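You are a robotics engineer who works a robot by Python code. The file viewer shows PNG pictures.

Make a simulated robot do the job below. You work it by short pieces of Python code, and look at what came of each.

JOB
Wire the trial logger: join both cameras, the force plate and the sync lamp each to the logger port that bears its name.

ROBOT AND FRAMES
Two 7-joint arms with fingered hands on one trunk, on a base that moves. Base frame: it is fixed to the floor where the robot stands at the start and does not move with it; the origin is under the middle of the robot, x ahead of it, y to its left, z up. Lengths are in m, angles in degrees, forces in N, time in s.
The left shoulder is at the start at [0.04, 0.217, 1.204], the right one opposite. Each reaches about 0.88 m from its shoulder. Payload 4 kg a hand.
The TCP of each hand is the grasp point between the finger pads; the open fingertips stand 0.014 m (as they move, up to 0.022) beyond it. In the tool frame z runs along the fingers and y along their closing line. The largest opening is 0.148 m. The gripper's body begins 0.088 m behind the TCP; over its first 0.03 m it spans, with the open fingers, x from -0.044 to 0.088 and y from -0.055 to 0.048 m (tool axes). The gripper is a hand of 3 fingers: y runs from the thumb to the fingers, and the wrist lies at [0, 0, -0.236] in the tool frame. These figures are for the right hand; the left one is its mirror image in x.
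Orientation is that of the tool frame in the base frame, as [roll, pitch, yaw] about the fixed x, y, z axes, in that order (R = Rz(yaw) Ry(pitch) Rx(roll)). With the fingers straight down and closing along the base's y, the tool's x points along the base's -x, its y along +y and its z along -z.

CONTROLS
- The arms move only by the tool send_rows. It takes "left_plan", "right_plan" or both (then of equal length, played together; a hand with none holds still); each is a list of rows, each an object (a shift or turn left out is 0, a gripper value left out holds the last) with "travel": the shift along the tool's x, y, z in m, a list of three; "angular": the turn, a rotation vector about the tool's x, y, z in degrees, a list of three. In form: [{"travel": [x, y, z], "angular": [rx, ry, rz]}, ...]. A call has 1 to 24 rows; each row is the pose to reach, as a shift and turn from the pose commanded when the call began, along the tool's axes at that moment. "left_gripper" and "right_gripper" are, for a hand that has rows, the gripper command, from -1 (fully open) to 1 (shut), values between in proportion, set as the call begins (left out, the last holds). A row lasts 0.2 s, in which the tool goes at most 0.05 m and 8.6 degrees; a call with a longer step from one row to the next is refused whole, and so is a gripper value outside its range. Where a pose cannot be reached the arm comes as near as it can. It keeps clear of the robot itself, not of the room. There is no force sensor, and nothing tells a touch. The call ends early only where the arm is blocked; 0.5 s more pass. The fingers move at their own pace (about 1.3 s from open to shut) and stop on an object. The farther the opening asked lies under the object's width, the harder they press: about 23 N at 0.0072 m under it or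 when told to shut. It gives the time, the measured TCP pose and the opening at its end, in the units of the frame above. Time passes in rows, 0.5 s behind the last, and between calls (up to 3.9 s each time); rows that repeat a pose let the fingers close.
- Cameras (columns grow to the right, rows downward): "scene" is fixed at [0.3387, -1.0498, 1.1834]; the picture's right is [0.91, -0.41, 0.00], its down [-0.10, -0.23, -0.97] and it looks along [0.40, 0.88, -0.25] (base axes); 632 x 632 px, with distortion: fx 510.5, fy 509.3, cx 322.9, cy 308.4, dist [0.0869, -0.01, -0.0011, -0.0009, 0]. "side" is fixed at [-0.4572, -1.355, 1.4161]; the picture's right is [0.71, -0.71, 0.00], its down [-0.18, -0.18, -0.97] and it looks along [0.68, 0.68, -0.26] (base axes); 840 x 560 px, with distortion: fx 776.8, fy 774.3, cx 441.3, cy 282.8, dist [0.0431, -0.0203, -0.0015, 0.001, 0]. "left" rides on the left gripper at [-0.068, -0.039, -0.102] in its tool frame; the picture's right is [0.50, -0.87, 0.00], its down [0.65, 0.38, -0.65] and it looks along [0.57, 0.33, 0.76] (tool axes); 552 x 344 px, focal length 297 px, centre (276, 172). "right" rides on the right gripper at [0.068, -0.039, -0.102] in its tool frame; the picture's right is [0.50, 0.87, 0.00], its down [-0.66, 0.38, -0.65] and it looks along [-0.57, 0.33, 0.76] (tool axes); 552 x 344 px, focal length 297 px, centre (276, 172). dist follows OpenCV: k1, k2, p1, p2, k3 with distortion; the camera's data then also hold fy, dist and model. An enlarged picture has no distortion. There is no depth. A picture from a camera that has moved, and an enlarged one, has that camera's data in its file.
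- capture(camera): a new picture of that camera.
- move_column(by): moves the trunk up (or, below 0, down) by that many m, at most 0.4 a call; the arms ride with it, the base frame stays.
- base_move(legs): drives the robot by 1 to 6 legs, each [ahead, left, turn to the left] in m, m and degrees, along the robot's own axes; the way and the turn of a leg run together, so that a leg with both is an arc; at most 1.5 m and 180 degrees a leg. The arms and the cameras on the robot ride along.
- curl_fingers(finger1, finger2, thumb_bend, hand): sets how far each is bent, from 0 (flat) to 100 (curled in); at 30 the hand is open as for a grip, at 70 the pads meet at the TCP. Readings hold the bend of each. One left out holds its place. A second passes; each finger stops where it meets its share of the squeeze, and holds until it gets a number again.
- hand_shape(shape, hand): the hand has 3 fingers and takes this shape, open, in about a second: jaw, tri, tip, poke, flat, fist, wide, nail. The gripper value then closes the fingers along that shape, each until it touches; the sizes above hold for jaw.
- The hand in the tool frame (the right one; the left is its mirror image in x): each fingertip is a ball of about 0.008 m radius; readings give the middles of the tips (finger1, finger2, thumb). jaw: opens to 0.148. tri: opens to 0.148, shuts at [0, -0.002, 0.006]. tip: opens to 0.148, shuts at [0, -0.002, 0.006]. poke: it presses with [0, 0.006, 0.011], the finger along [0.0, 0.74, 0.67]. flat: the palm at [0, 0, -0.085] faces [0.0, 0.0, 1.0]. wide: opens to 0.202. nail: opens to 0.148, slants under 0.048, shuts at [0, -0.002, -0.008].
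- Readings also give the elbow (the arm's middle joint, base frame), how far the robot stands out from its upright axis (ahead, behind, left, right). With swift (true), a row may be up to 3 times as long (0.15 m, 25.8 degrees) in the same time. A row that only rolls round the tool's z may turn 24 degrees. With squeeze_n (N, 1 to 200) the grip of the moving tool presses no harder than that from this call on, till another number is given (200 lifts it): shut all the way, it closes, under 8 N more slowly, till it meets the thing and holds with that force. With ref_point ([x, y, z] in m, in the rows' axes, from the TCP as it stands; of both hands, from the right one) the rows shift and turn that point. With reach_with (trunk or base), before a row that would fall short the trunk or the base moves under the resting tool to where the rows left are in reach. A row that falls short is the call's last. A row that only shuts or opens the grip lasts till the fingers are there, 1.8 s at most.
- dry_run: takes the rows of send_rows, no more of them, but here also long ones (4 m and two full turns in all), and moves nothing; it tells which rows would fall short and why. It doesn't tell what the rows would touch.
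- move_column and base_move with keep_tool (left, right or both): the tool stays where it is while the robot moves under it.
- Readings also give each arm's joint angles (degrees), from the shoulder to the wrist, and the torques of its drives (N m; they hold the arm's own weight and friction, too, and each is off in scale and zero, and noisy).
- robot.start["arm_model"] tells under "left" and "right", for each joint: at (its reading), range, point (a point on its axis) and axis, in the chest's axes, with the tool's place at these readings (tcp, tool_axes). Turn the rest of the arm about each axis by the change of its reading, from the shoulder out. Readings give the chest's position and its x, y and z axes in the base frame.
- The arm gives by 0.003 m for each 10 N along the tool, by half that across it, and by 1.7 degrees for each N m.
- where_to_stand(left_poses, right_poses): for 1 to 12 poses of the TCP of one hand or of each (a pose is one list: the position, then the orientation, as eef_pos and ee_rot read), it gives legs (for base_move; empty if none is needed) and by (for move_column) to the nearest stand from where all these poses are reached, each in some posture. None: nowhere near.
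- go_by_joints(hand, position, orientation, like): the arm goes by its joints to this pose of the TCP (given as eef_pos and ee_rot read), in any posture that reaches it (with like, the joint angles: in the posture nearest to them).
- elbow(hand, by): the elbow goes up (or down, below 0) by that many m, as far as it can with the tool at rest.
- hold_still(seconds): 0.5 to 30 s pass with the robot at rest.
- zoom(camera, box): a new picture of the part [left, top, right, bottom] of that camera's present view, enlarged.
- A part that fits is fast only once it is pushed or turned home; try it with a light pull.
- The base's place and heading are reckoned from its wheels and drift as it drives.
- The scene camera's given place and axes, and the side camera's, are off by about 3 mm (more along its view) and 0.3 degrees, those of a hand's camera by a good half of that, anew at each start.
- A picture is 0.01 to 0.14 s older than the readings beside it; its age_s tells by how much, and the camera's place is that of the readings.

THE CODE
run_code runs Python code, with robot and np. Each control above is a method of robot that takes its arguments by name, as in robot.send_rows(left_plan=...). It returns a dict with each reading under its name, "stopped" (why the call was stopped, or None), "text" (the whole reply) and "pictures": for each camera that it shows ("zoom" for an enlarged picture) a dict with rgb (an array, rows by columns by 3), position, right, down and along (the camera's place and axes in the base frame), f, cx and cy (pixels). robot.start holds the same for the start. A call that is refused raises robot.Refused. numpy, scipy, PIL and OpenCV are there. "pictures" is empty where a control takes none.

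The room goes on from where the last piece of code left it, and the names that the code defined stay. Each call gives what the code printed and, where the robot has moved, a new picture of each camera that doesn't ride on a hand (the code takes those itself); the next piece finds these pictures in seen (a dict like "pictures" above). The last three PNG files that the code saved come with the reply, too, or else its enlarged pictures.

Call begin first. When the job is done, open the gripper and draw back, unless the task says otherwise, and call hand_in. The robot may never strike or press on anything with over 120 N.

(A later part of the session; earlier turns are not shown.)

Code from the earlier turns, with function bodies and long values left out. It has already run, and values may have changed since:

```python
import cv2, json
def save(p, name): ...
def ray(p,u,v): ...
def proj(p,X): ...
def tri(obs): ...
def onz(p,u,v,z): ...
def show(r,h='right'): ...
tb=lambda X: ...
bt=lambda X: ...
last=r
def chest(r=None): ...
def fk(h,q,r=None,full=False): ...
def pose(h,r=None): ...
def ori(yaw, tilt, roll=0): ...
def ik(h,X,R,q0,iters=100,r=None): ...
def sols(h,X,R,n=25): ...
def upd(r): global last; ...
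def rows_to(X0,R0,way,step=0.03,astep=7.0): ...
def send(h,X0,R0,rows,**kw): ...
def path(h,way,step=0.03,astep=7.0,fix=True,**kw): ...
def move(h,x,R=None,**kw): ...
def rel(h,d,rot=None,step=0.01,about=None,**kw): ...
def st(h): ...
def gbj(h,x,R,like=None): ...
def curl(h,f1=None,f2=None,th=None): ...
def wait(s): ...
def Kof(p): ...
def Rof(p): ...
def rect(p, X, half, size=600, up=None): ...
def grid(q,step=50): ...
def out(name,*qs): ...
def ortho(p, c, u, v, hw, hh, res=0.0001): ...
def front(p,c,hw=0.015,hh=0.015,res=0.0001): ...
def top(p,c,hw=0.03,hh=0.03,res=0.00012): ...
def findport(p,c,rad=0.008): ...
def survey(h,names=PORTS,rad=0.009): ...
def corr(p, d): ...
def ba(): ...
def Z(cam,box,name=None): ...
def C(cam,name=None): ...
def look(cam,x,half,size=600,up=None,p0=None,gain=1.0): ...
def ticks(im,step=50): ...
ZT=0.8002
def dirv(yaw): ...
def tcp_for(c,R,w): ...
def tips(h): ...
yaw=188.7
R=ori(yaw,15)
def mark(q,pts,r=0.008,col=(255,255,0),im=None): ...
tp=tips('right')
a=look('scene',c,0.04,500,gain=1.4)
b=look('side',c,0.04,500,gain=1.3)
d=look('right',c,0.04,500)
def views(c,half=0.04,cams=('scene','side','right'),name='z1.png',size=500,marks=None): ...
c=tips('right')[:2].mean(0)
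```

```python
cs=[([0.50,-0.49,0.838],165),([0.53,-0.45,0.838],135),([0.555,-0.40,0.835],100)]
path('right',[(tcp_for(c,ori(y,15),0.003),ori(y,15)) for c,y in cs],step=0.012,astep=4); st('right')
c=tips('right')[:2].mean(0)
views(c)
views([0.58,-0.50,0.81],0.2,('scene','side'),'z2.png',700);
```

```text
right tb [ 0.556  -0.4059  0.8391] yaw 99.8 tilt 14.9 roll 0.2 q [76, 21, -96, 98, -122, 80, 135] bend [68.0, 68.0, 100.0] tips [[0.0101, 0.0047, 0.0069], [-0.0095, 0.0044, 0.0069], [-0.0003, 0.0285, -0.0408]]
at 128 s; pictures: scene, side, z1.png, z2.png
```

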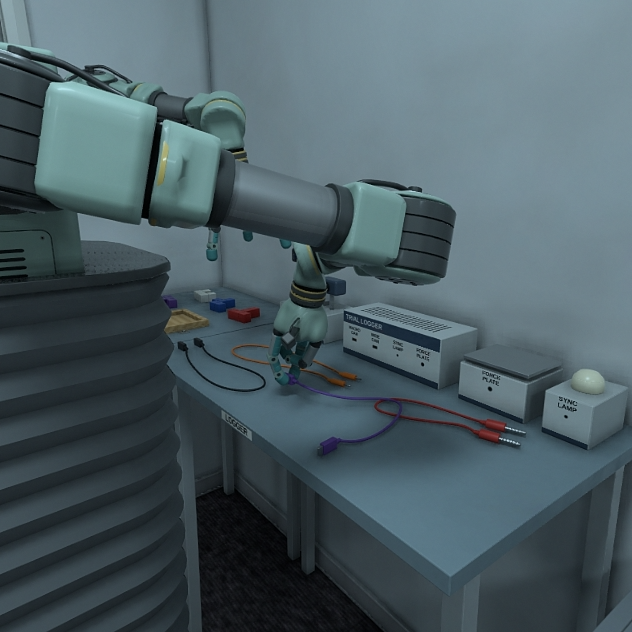

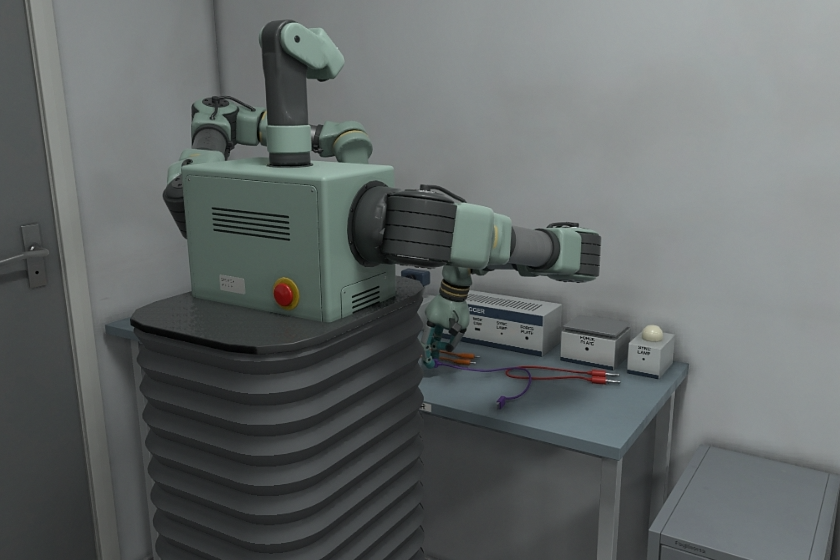

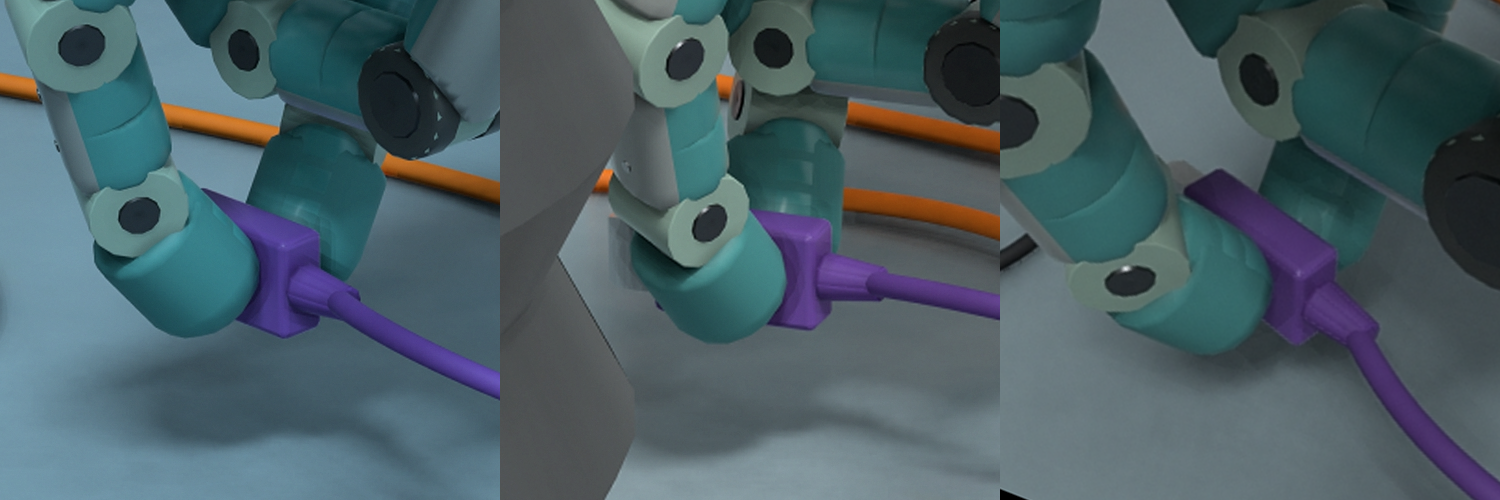

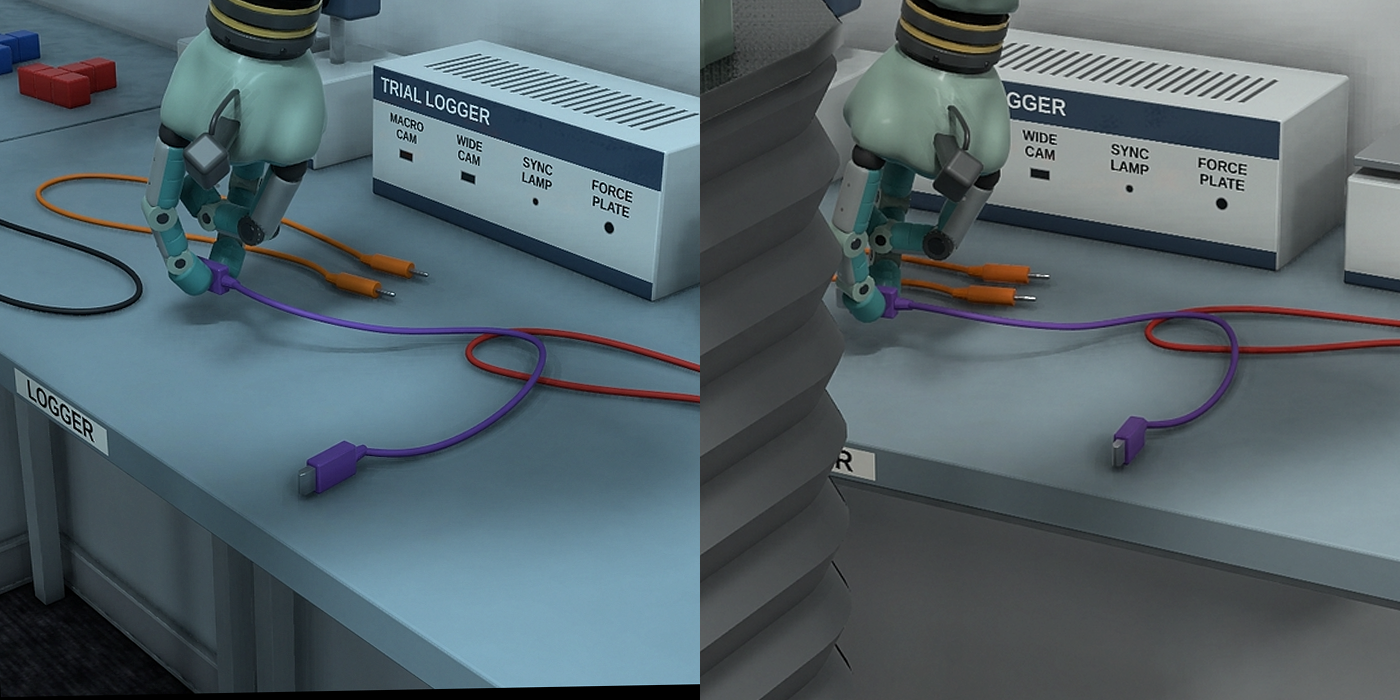

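```python
cs=[([0.555,-0.38,0.88],100),([0.54,-0.29,0.88],100),([0.52,-0.27,0.86],95),([0.54,-0.375,0.835],90)]
path('right',[(tcp_for(c,ori(y,15),0.003),ori(y,15)) for c,y in cs],step=0.012,astep=4); st('right')
views([0.58,-0.50,0.81],0.2,('scene','side'),'z2.png',700);
```

```text
right tb [ 0.5405 -0.3823  0.8398] yaw 90.1 tilt 15.2 roll -0.1 q [74, 19, -95, 102, -129, 80, 152] bend [68.0, 68.0, 100.0] tips [[0.0101, 0.0047, 0.0069], [-0.0095, 0.0044, 0.0069], [-0.0003, 0.0285, -0.0408]]
at 134 s; pictures: scene, side, z2.png
```

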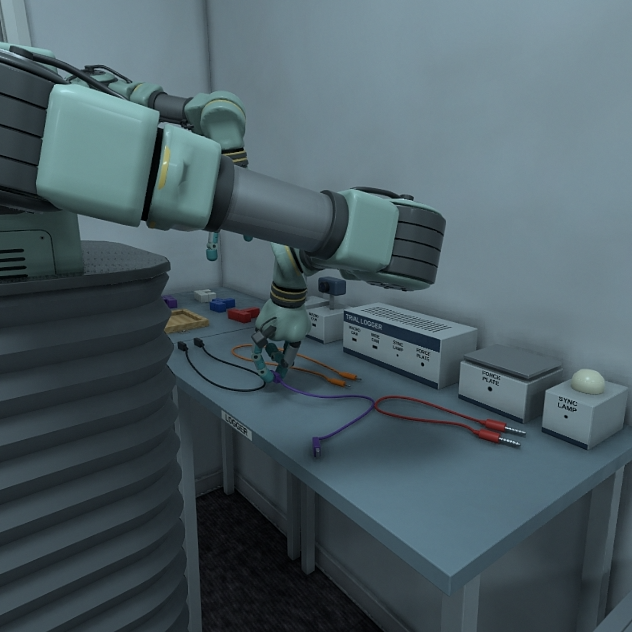

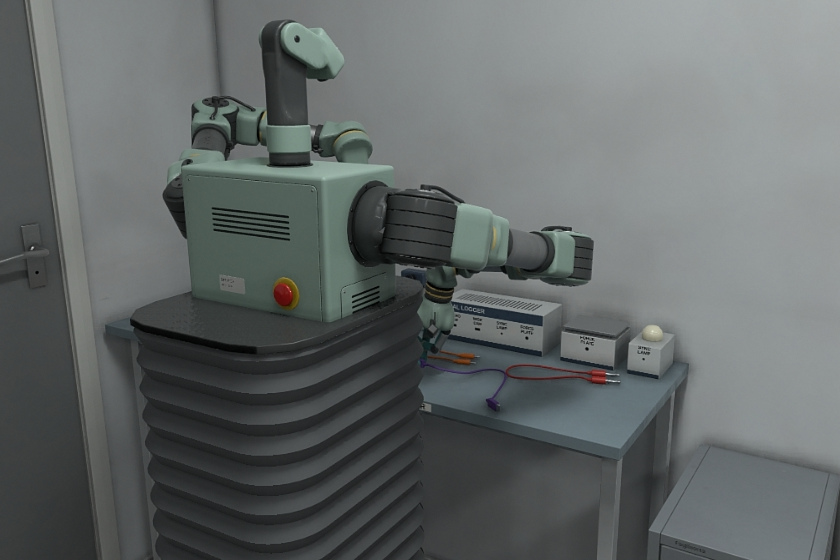

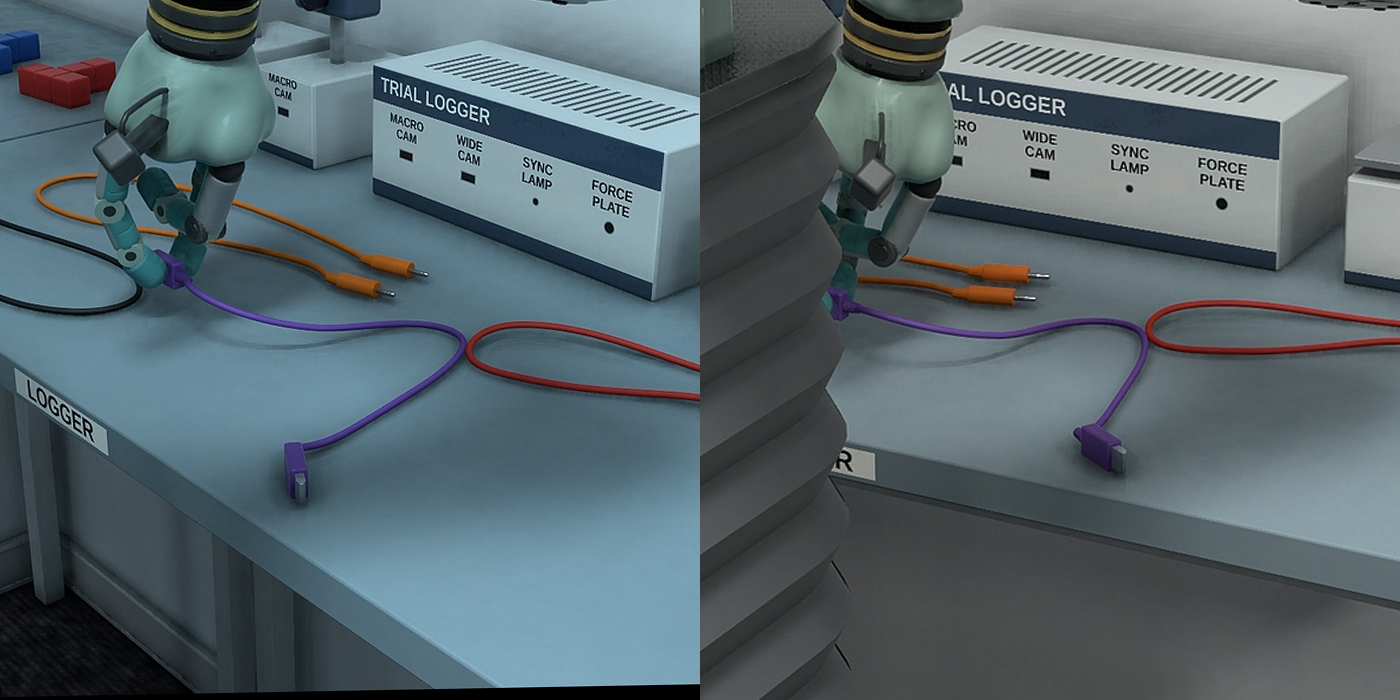

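```python
R=ori(90,15); c=np.array([0.54,-0.375,0.8112])
move('right',tcp_for(c,R,0.003),R,step=0.006)
curl('right',60,60); wait(0.5)
a=look('right',c,0.04,500)
rel('right',[0,0,0.0075],step=0.004)
rel('right',[0.022,0,0],step=0.003)
b=look('right',c,0.04,500); d=look('scene',c,0.04,500,gain=1.4)
out('z1.png',a,b,d); st('right')
```

```text
right tb [ 0.5621 -0.3811  0.822 ] yaw 89.8 tilt 14.9 roll 0.1 q [74, 17, -96, 95, -126, 78, 148] bend [60.0, 60.0, 99.0] tips [[0.0233, 0.0129, 0.0066], [-0.0231, 0.0137, 0.0057], [-0.0003, 0.0283, -0.0391]]
at 141 s; pictures: scene, side, z1.png
```

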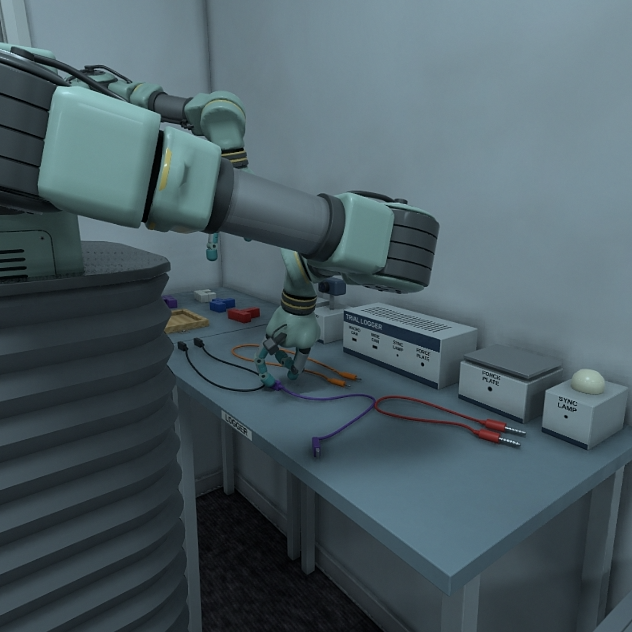

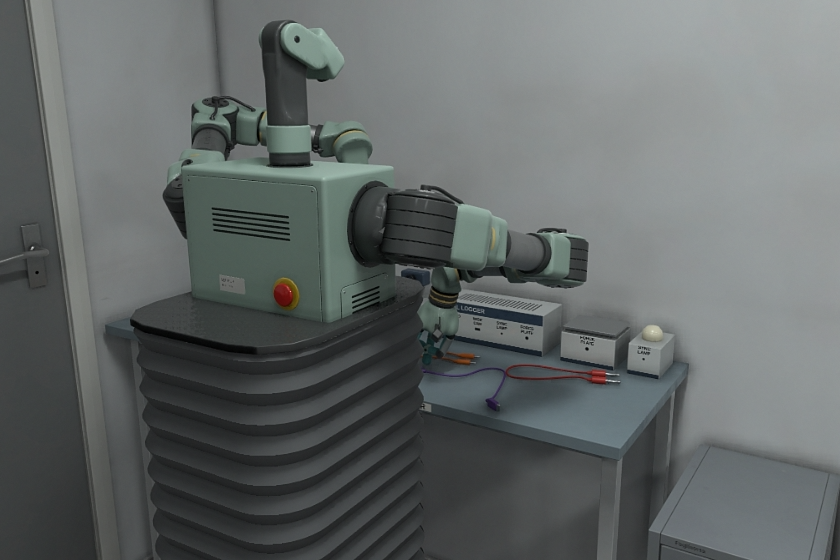

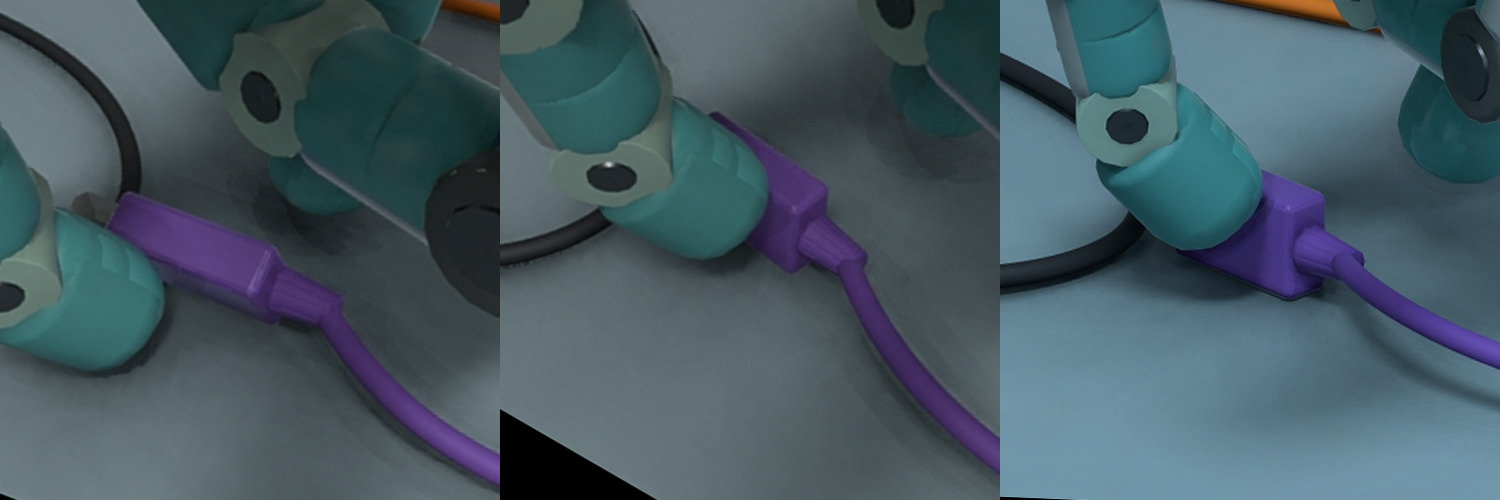

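```python
X0,R0=pose('right'); x0=tb(X0)
path('right',[(x0+[0.005,0,0.003],R0),(x0+[0.010,0,0.0045],R0),(x0+[0.016,0,0.004],R0)],step=0.003,fix=False)
c=np.array([0.56,-0.372,0.808])
b=look('right',c,0.04,500); d=look('scene',c,0.04,500,gain=1.4)
out('z1.png',b,d); st('right')
```

```text
right tb [ 0.5778 -0.381   0.8249] yaw 89.8 tilt 14.9 roll 0.1 q [74, 16, -96, 92, -124, 78, 145] bend [60.0, 60.0, 100.0] tips [[0.0233, 0.0129, 0.0066], [-0.0231, 0.0137, 0.0057], [-0.0003, 0.0283, -0.0391]]
at 143 s; pictures: scene, side, z1.png
```

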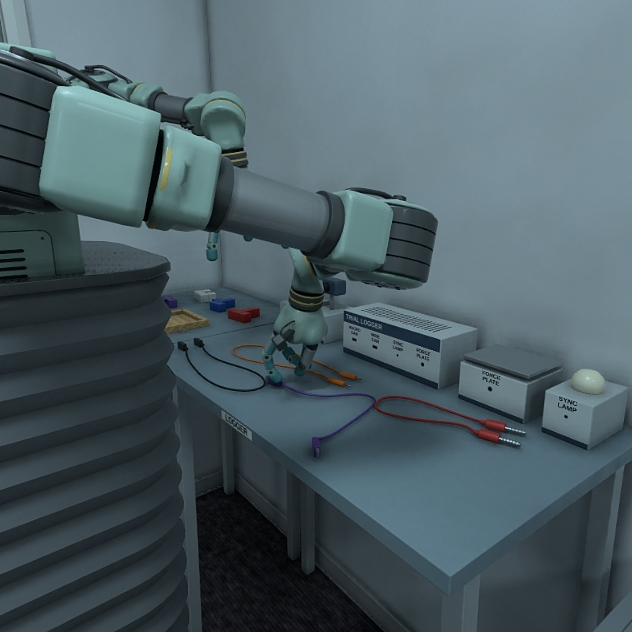

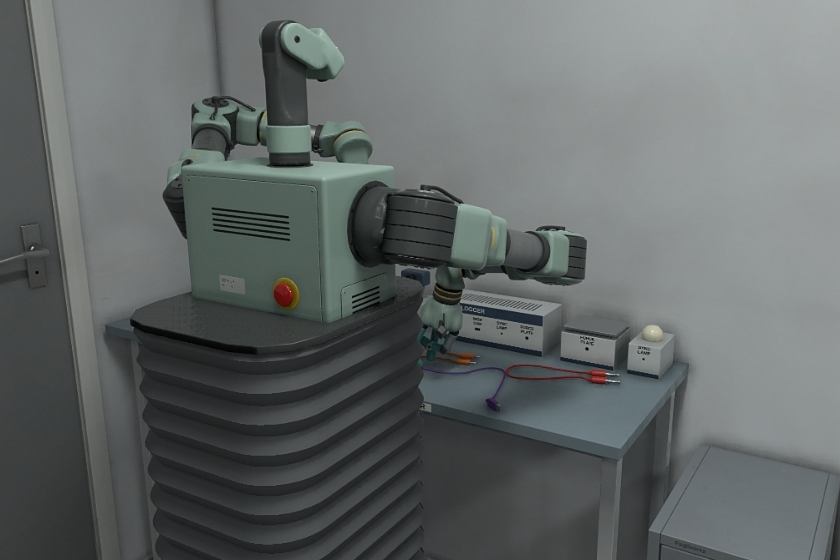

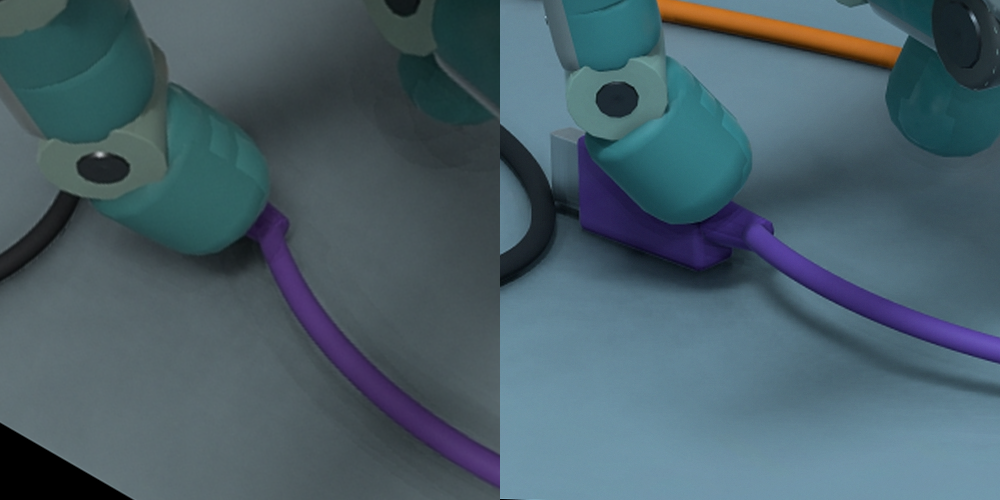

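```python
tp=tips('right'); print(tp)
d0=look('scene',c,0.03,500,gain=1.4)
rel('right',[0,0,0.03],step=0.004)
b=look('right',c,0.04,500); d=look('scene',c,0.03,500,gain=1.4)
out('z1.png',mark(d0,tp),d,b); st('right')
```

```text
[[ 0.5545 -0.3668  0.8219]
 [ 0.6009 -0.3664  0.8229]
 [ 0.5782 -0.3637  0.87  ]]
right tb [ 0.5777 -0.3816  0.8565] yaw 89.8 tilt 14.9 roll 0.1 q [77, 17, -94, 94, -123, 81, 145] bend [60.0, 60.0, 100.0] tips [[0.0233, 0.0129, 0.0066], [-0.0231, 0.0137, 0.0057], [-0.0003, 0.0283, -0.0391]]
at 145 s; pictures: scene, side, z1.png
```

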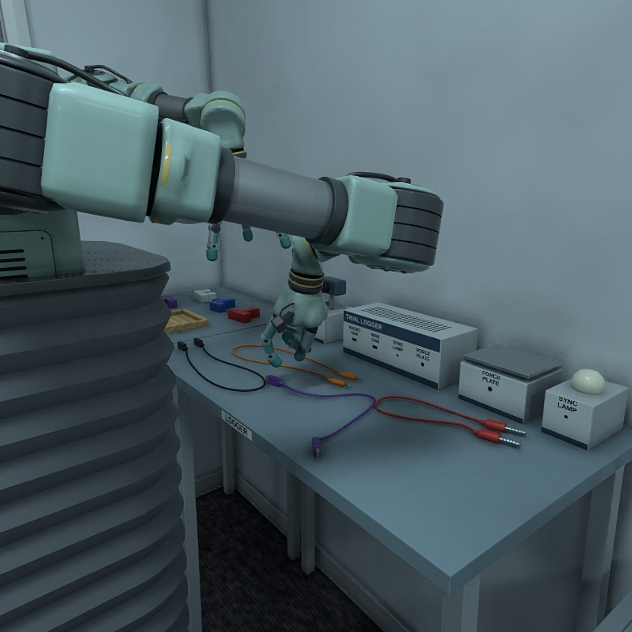

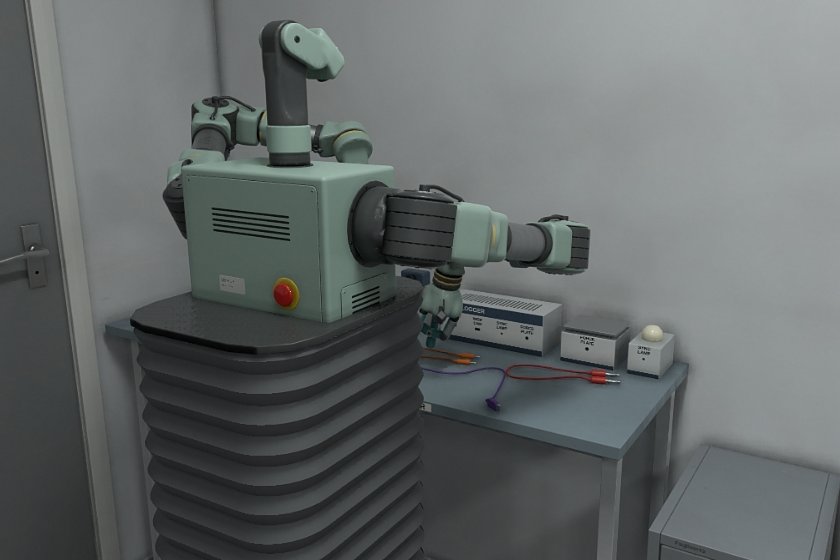

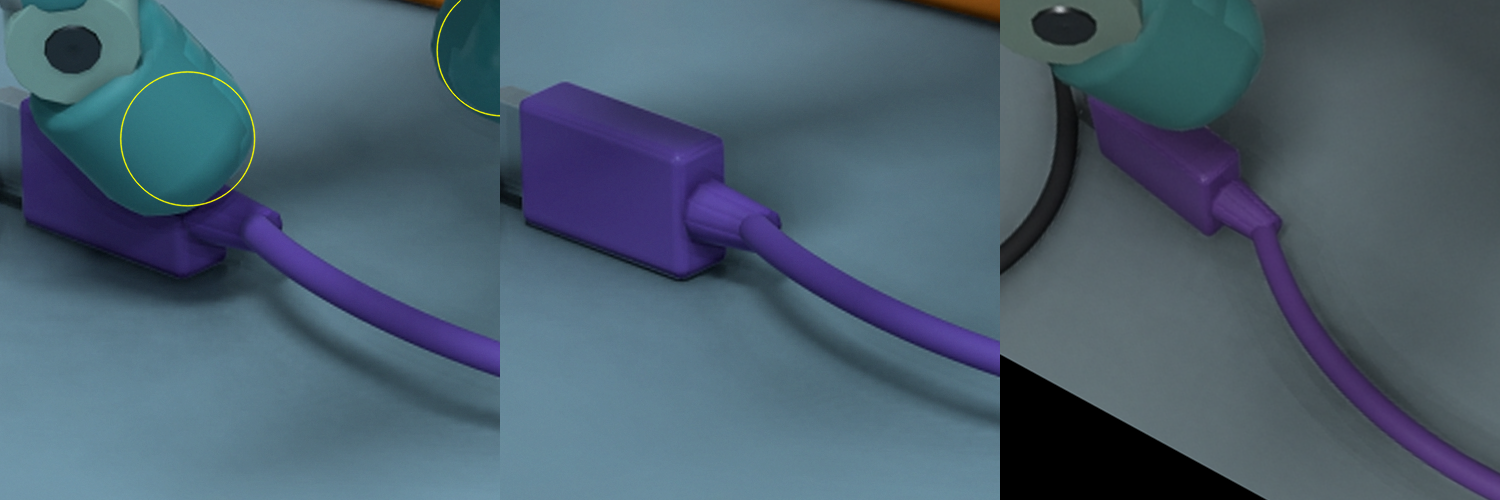

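```python
rel('right',[0.02,0,0.01],step=0.01)
b=look('right',c,0.04,500); d=look('scene',c,0.05,500,gain=1.4)
cc=[0.555,-0.365,ZT+0.016]
out('z1.png',ticks(top(b['raw'],cc,0.04,0.04,0.000133333),75),ticks(top(d['raw'],cc,0.04,0.04,0.000133333),75))
```

```text
at 146 s; pictures: scene, side, z1.png
```

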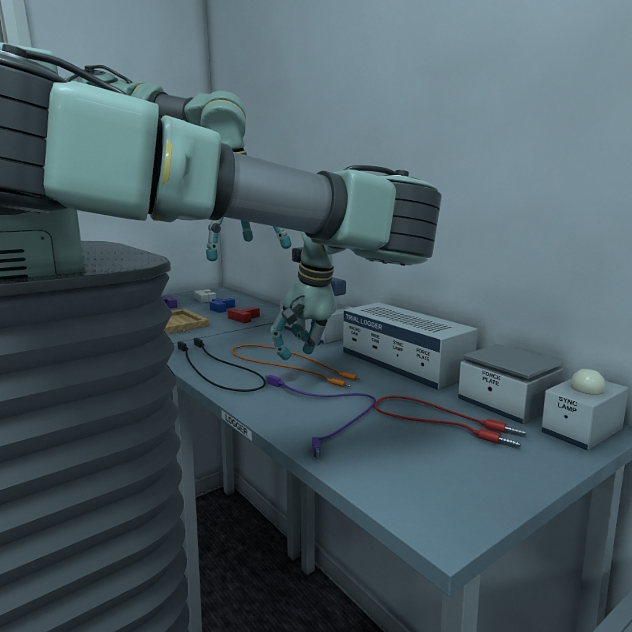

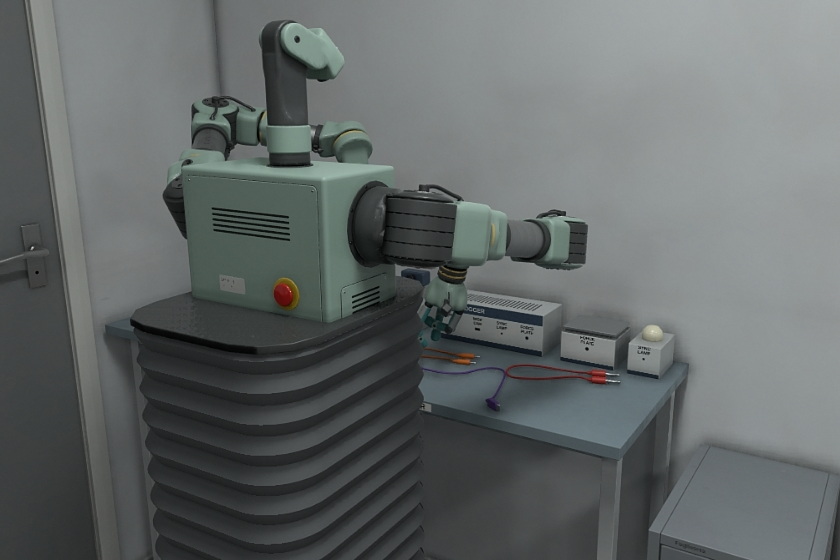

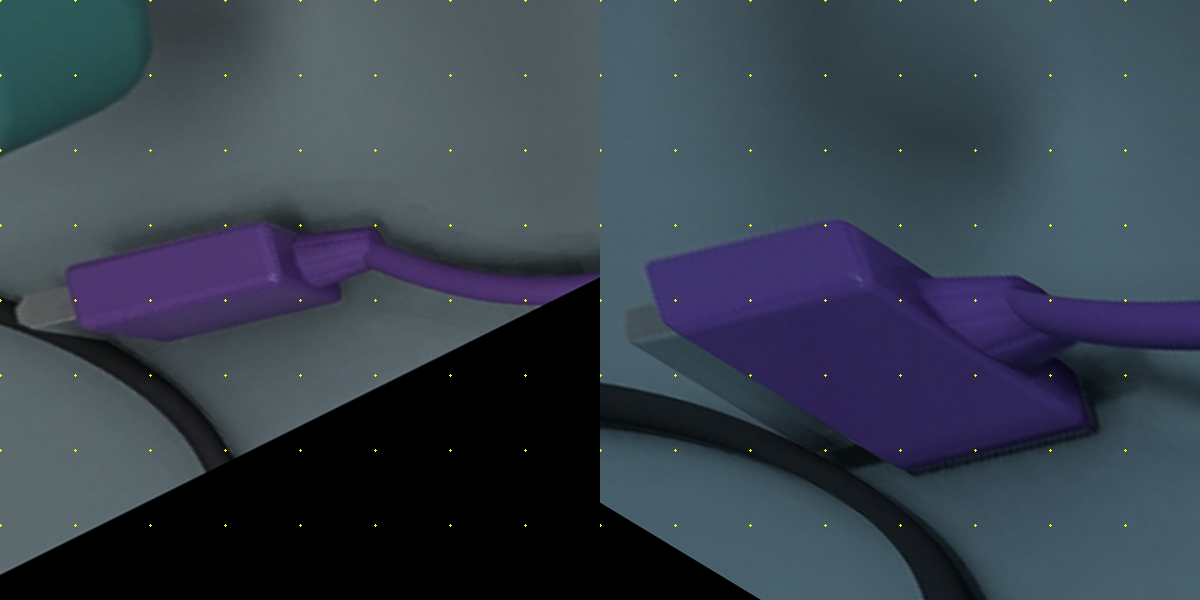

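```python
def tip_to(h,i,x,R):
    return np.array(x)-tb(R@np.array(last[h+'_fingertips'][i]))
yaw=103; R=ori(yaw,15); c=np.array([0.558,-0.348,0.8185]); s=dirv(yaw-90)
move('right',tip_to('right',0,c-0.017*s+[0,0,0.02],R),R,step=0.01)
move('right',tip_to('right',0,c-0.017*s,R),R,step=0.005)
d0=look('scene',c,0.035,500,gain=1.4)
path('right',[(tip_to('right',0,c-0.011*s,R),R),(tip_to('right',0,c-0.004*s+[0,0,0.002],R),R),(tip_to('right',0,c+0.003*s+[0,0,0.002],R),R)],step=0.003,fix=False)
b=look('right',c,0.04,500); d=look('scene',c,0.035,500,gain=1.4)
out('z1.png',d0,d,b); st('right')
```

```text
right tb [ 0.5859 -0.3576  0.8234] yaw 102.7 tilt 15.0 roll 0.2 q [75, 11, -96, 83, -118, 78, 127] bend [60.0, 60.0, 99.0] tips [[0.0219, 0.0138, 0.0061], [-0.0231, 0.0137, 0.0057], [-0.0003, 0.0283, -0.0391]]
at 153 s; pictures: scene, side, z1.png
```

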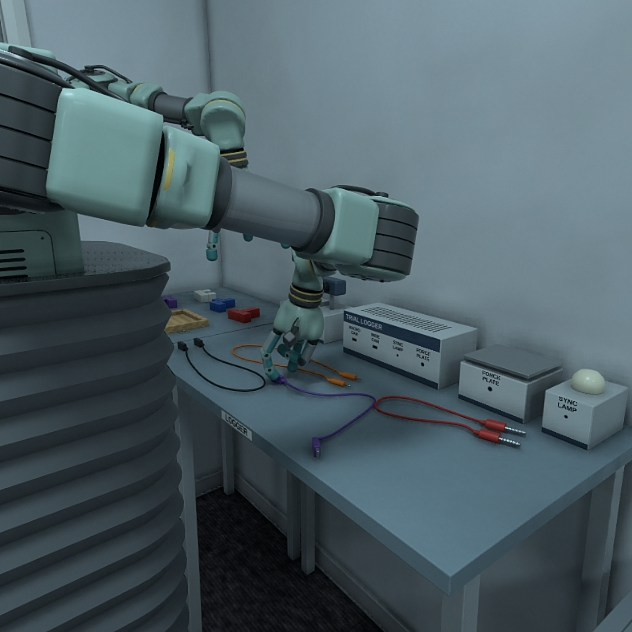

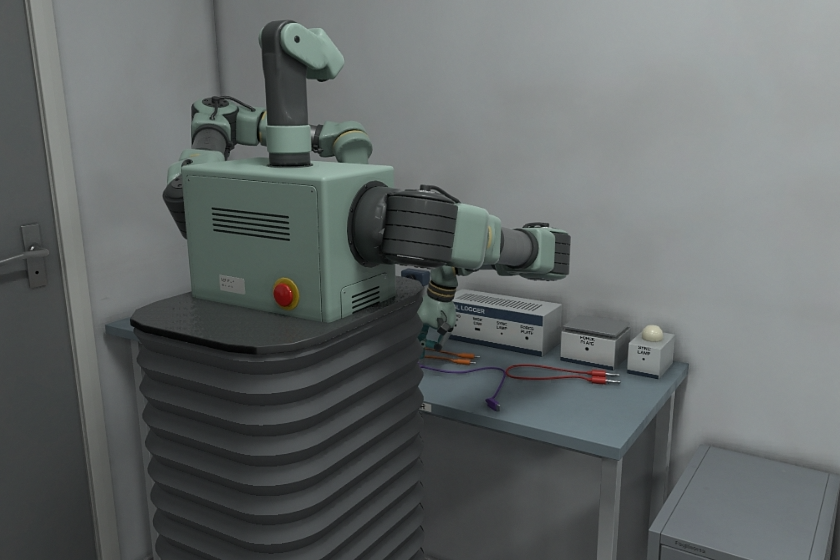

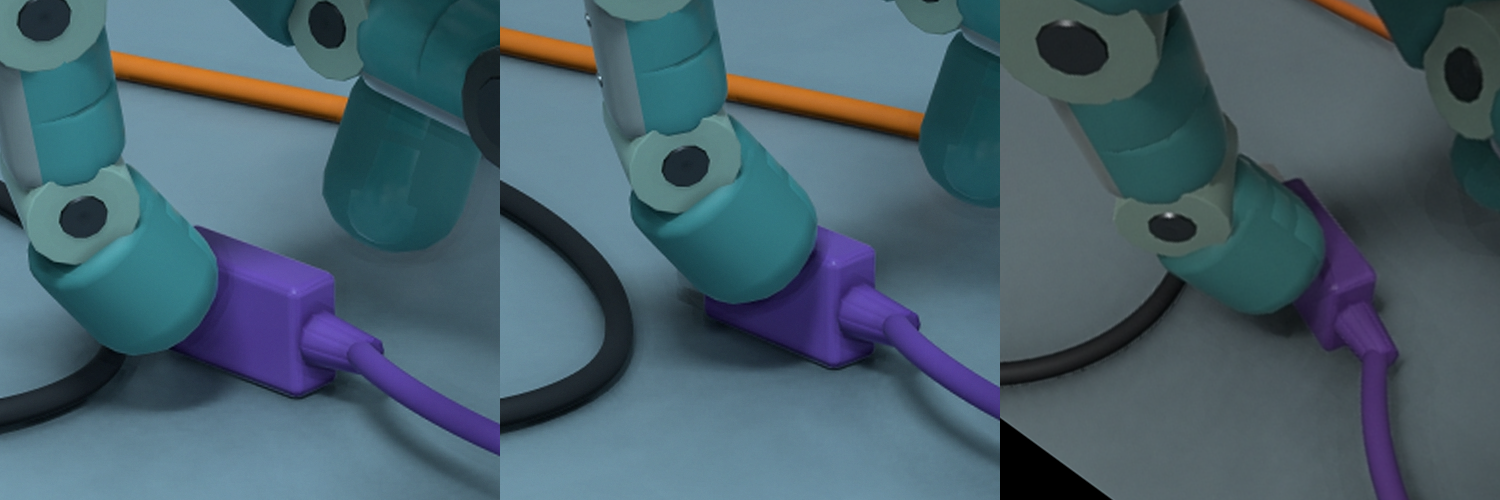

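```python
rel('right',[0.005,0,0.04],step=0.01)
cc=[0.572,-0.348,ZT+0.016]
b=look('right',cc,0.04,500); d=look('scene',cc,0.05,500,gain=1.4)
out('z1.png',ticks(top(b['raw'],cc,0.04,0.04,0.000133333),75),ticks(top(d['raw'],cc,0.04,0.04,0.000133333),75))
```

```text
at 154 s; pictures: scene, side, z1.png
```

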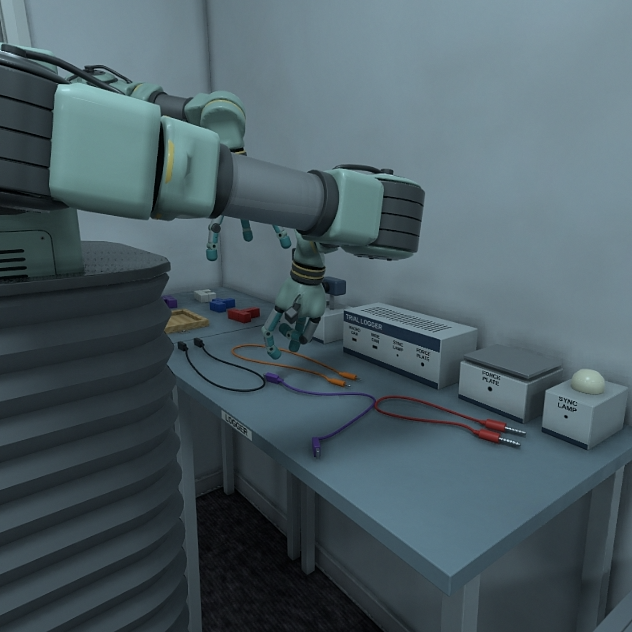

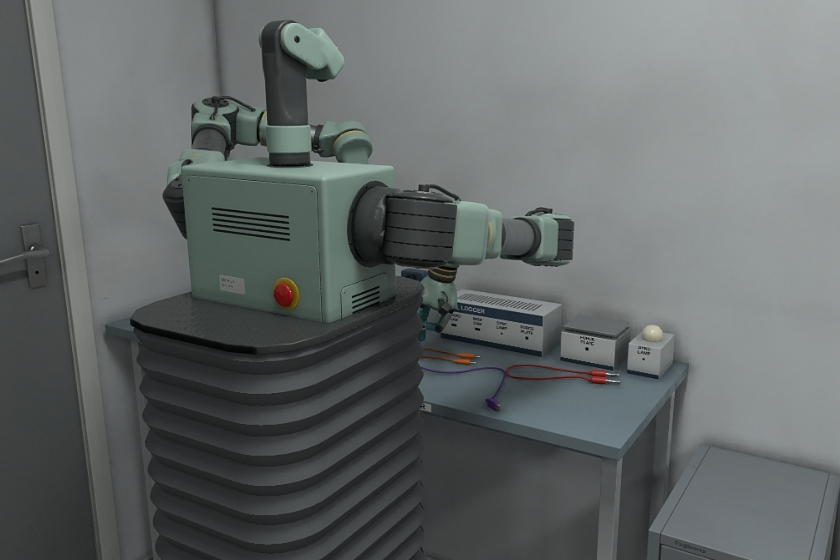

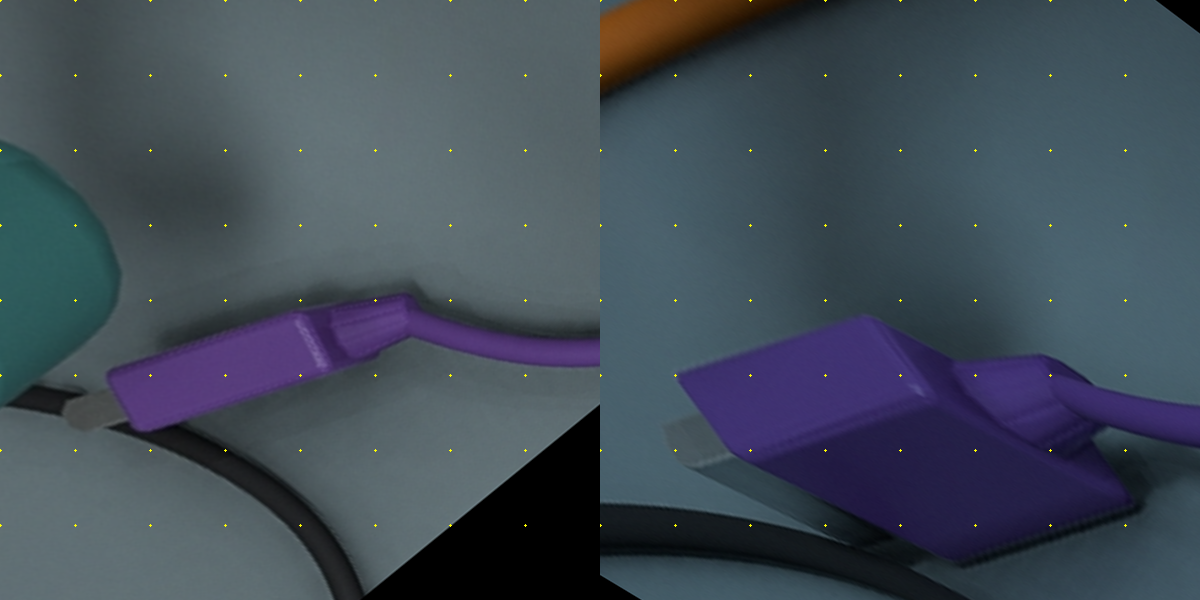

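```python
path('right',[([0.58,-0.42,0.95],ori(110,10)),([0.58,-0.62,0.98],ori(180,5))])
path('left',[([0.58,-0.18,1.0],ori(90,0)),([0.56,-0.20,0.95],ori(180,0)),([0.56,-0.24,0.87],ori(210,0))]); st('left')
cc=[0.5625,-0.337,ZT+0.008]
a=look('left',cc,0.03,500); d=look('scene',cc,0.03,500,gain=1.4)
wait(3)
d2_=look('scene',cc,0.03,500,gain=1.4)
out('z1.png',a,d,d2_)
```

```text
pose error mm 2.5 deg 0.3 time: 167.6
left_eef_pos: [0.6026, -0.0941, 0.87]
left_ee_rot: [-179.7, -0.1, -45.8]
left_grip_width: 0.148
left_shape: jaw
left_bend: [30.0, 30.0, 30.0]
left_fingertips: [[-0.0706, 0.0412, 0.0062], [0.0708, 0.0415, 0.0062], [-0.0008, -0.082, 0.0064]]
left_joint angles: [78.1, 38.8, -92.5, 108.6, -1
left tb [ 0.5615 -0.2381  0.87  ] yaw -149.9 tilt -0.3 roll 0.1 q [78, 39, -92, 109, -134, 100, 70] bend [30.0, 30.0, 30.0] tips [[-0.0706, 0.0412, 0.0062], [0.0708, 0.0415, 0.0062], [-0.0008, -0.082, 0.0064]]
at 171 s; pictures: scene, side, z1.png
```

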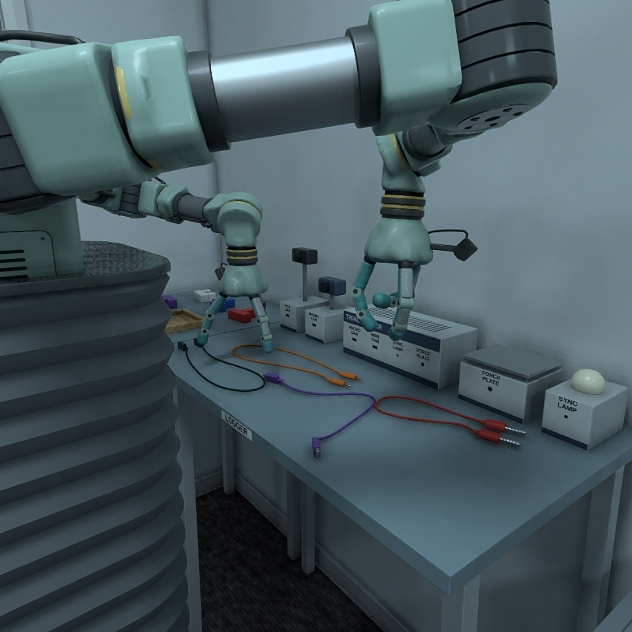

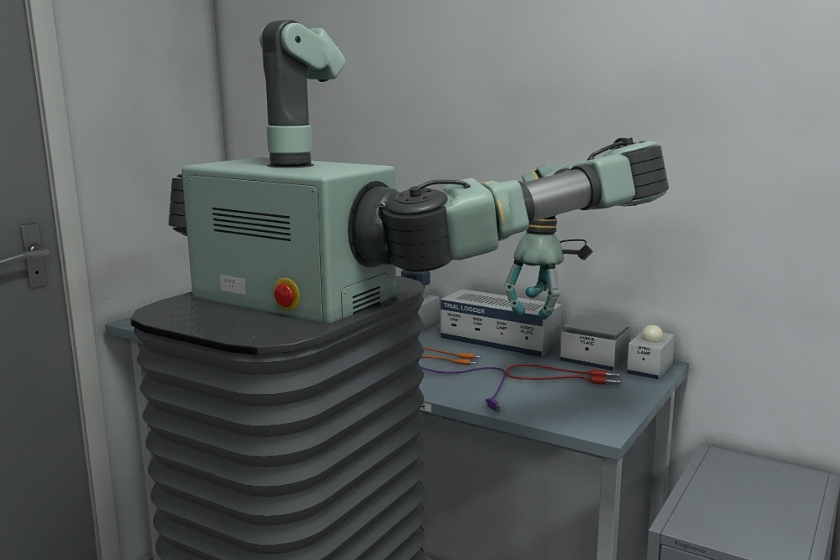

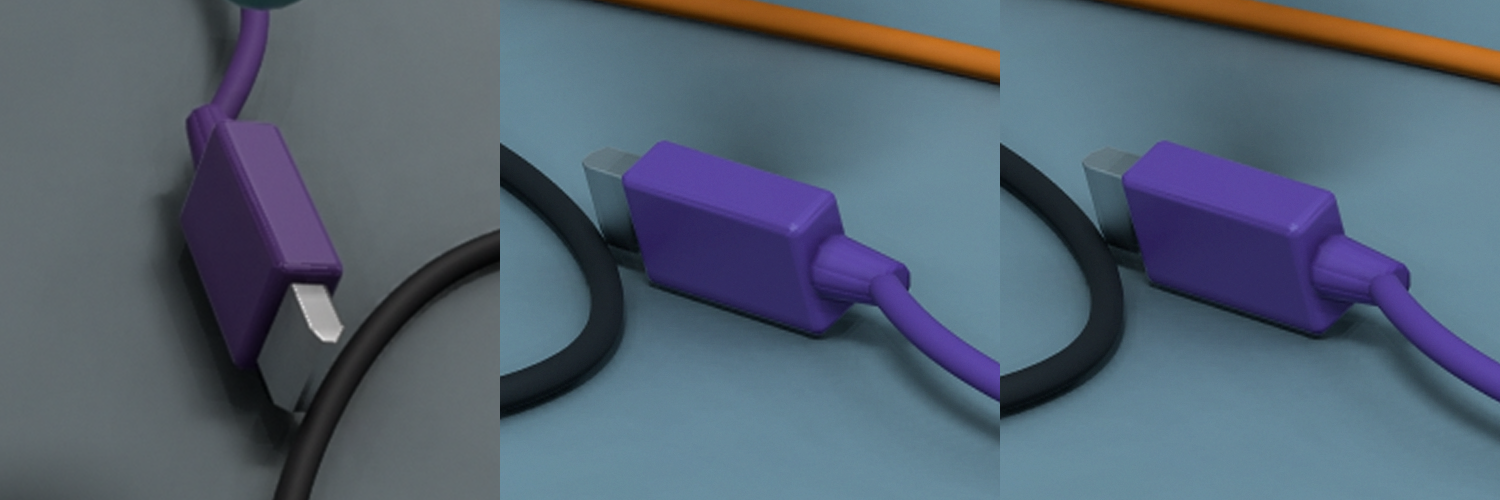

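```python
rel('left',[0,0,0.06],step=0.02)
curl('left',th=100); wait(1.5); curl('left',61,61); wait(1.0)
yaw=108; R=ori(yaw,15); c=np.array([0.5645,-0.3365,ZT+0.0115])
path('left',[([0.56,-0.29,0.92],ori(160,8)),(tcp_for(c+[0,0,0.05],R,0.008),R)]); 
move('left',tcp_for(c,R,0.008),R,step=0.008); tp=tips('left')
a=look('scene',c,0.04,500,gain=1.4); d=look('left',c,0.04,500)
curl('left',70,70); wait(0.7); st('left')
a2=look('scene',c,0.04,500,gain=1.4)
out('z1.png',mark(a,tp),mark(d,tp),a2)
```

```text
pose error mm 2.1 deg 0.5 time: 184.1
left_eef_pos: [0.6324, -0.1967, 0.8144]
left_ee_rot: [164.5, 0.1, -147.7]
left_grip_width: 0.0368
left_shape: fingers
left_bend: [61.0, 61.0, 99.0]
left_fingertips: [[-0.0217, 0.0122, 0.0065], [0.0213, 0.0139, 0.0059], [-0.0006, 0.0283, -0.0382]]
left_joint angles: [84.9, 9.1, -114.3, 85
left tb [ 0.5665 -0.3449  0.8167] yaw 108.2 tilt 15.7 roll 0.1 q [85, 9, -114, 86, -121, 96, -23] bend [70.0, 65.0, 100.0] tips [[-0.007, 0.0044, 0.0059], [0.0125, 0.0077, 0.0084], [0.0006, 0.0283, -0.0406]]
at 186 s; pictures: scene, side, z1.png
```

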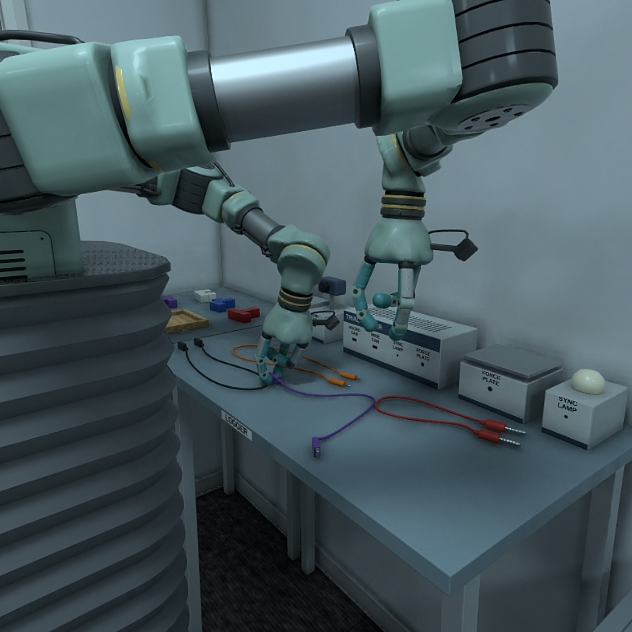

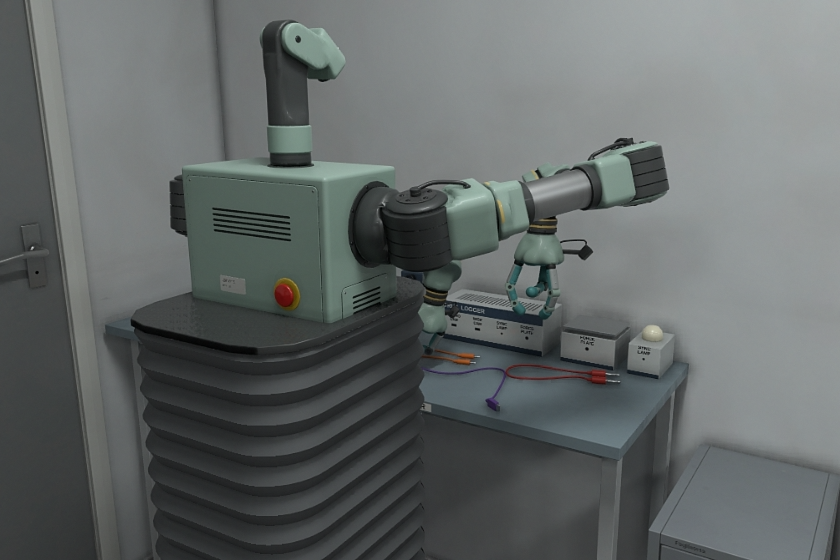

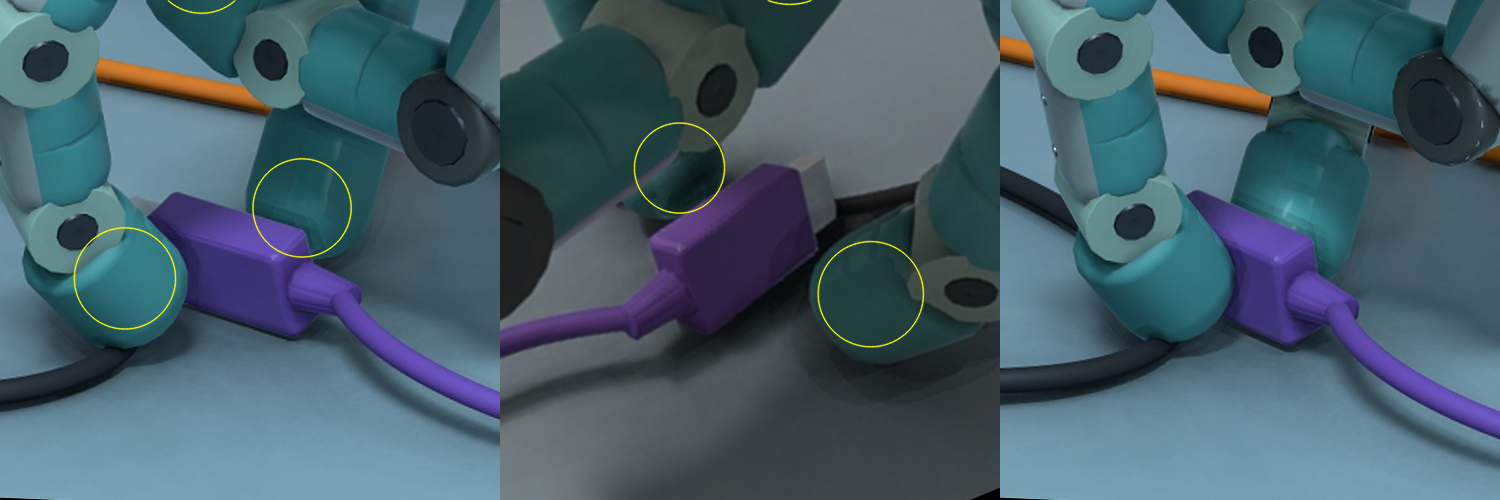

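```python
rel('left',[0,0,0.025],step=0.006); curl('left',70,70); st('left')
a=look('scene',tips('left')[:2].mean(0),0.04,500,gain=1.4)
yaw=110; c=np.array([0.585,-0.40,0.84])
R=ori(yaw,15); move('left',tcp_for(c,R,0.003),R,step=0.015)
R=ori(yaw,15,-45); print(tb(R[:,2]))
move('left',tcp_for(c,R,0.003),R,step=0.015,astep=4); st('left')
b=look('scene',c,0.04,500,gain=1.4); d=look('left',c,0.04,500)
out('z1.png',a,b,d)
```

```text
left tb [ 0.5666 -0.3451  0.8382] yaw 108.1 tilt 15.4 roll -0.2 q [88, 10, -114, 88, -120, 97, -23] bend [67.0, 67.0, 100.0] tips [[-0.0106, 0.0073, 0.0063], [0.0088, 0.0095, 0.0078], [-0.0003, 0.0275, -0.04]]
[ 0.5533  0.4768 -0.683 ]
pose error mm 2.5 deg 0.4 time: 194.3
left_eef_pos: [0.6639, -0.2523, 0.842]
left_ee_rot: [165.4, 45.2, -145.4]
left_grip_width: 0.0352
left_shape: fingers
left_bend: [69.0, 65.0, 100.0]
left_fingertips: [[-0.0087, 0.0079, 0.0062], [0.0119, 0.0109, 0.0092], [0.0001, 0.0277, -0.0393]]
left_joint angles: [90.8, -15.5, -132.3, 
left tb [ 0.5824 -0.4064  0.842 ] yaw 121.0 tilt 10.2 roll -45.2 q [91, -16, -132, 93, -149, 110, 19] bend [69.0, 65.0, 100.0] tips [[-0.0087, 0.0079, 0.0062], [0.0119, 0.0109, 0.0092], [0.0001, 0.0277, -0.0393]]
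at 194 s; pictures: scene, side, z1.png
```

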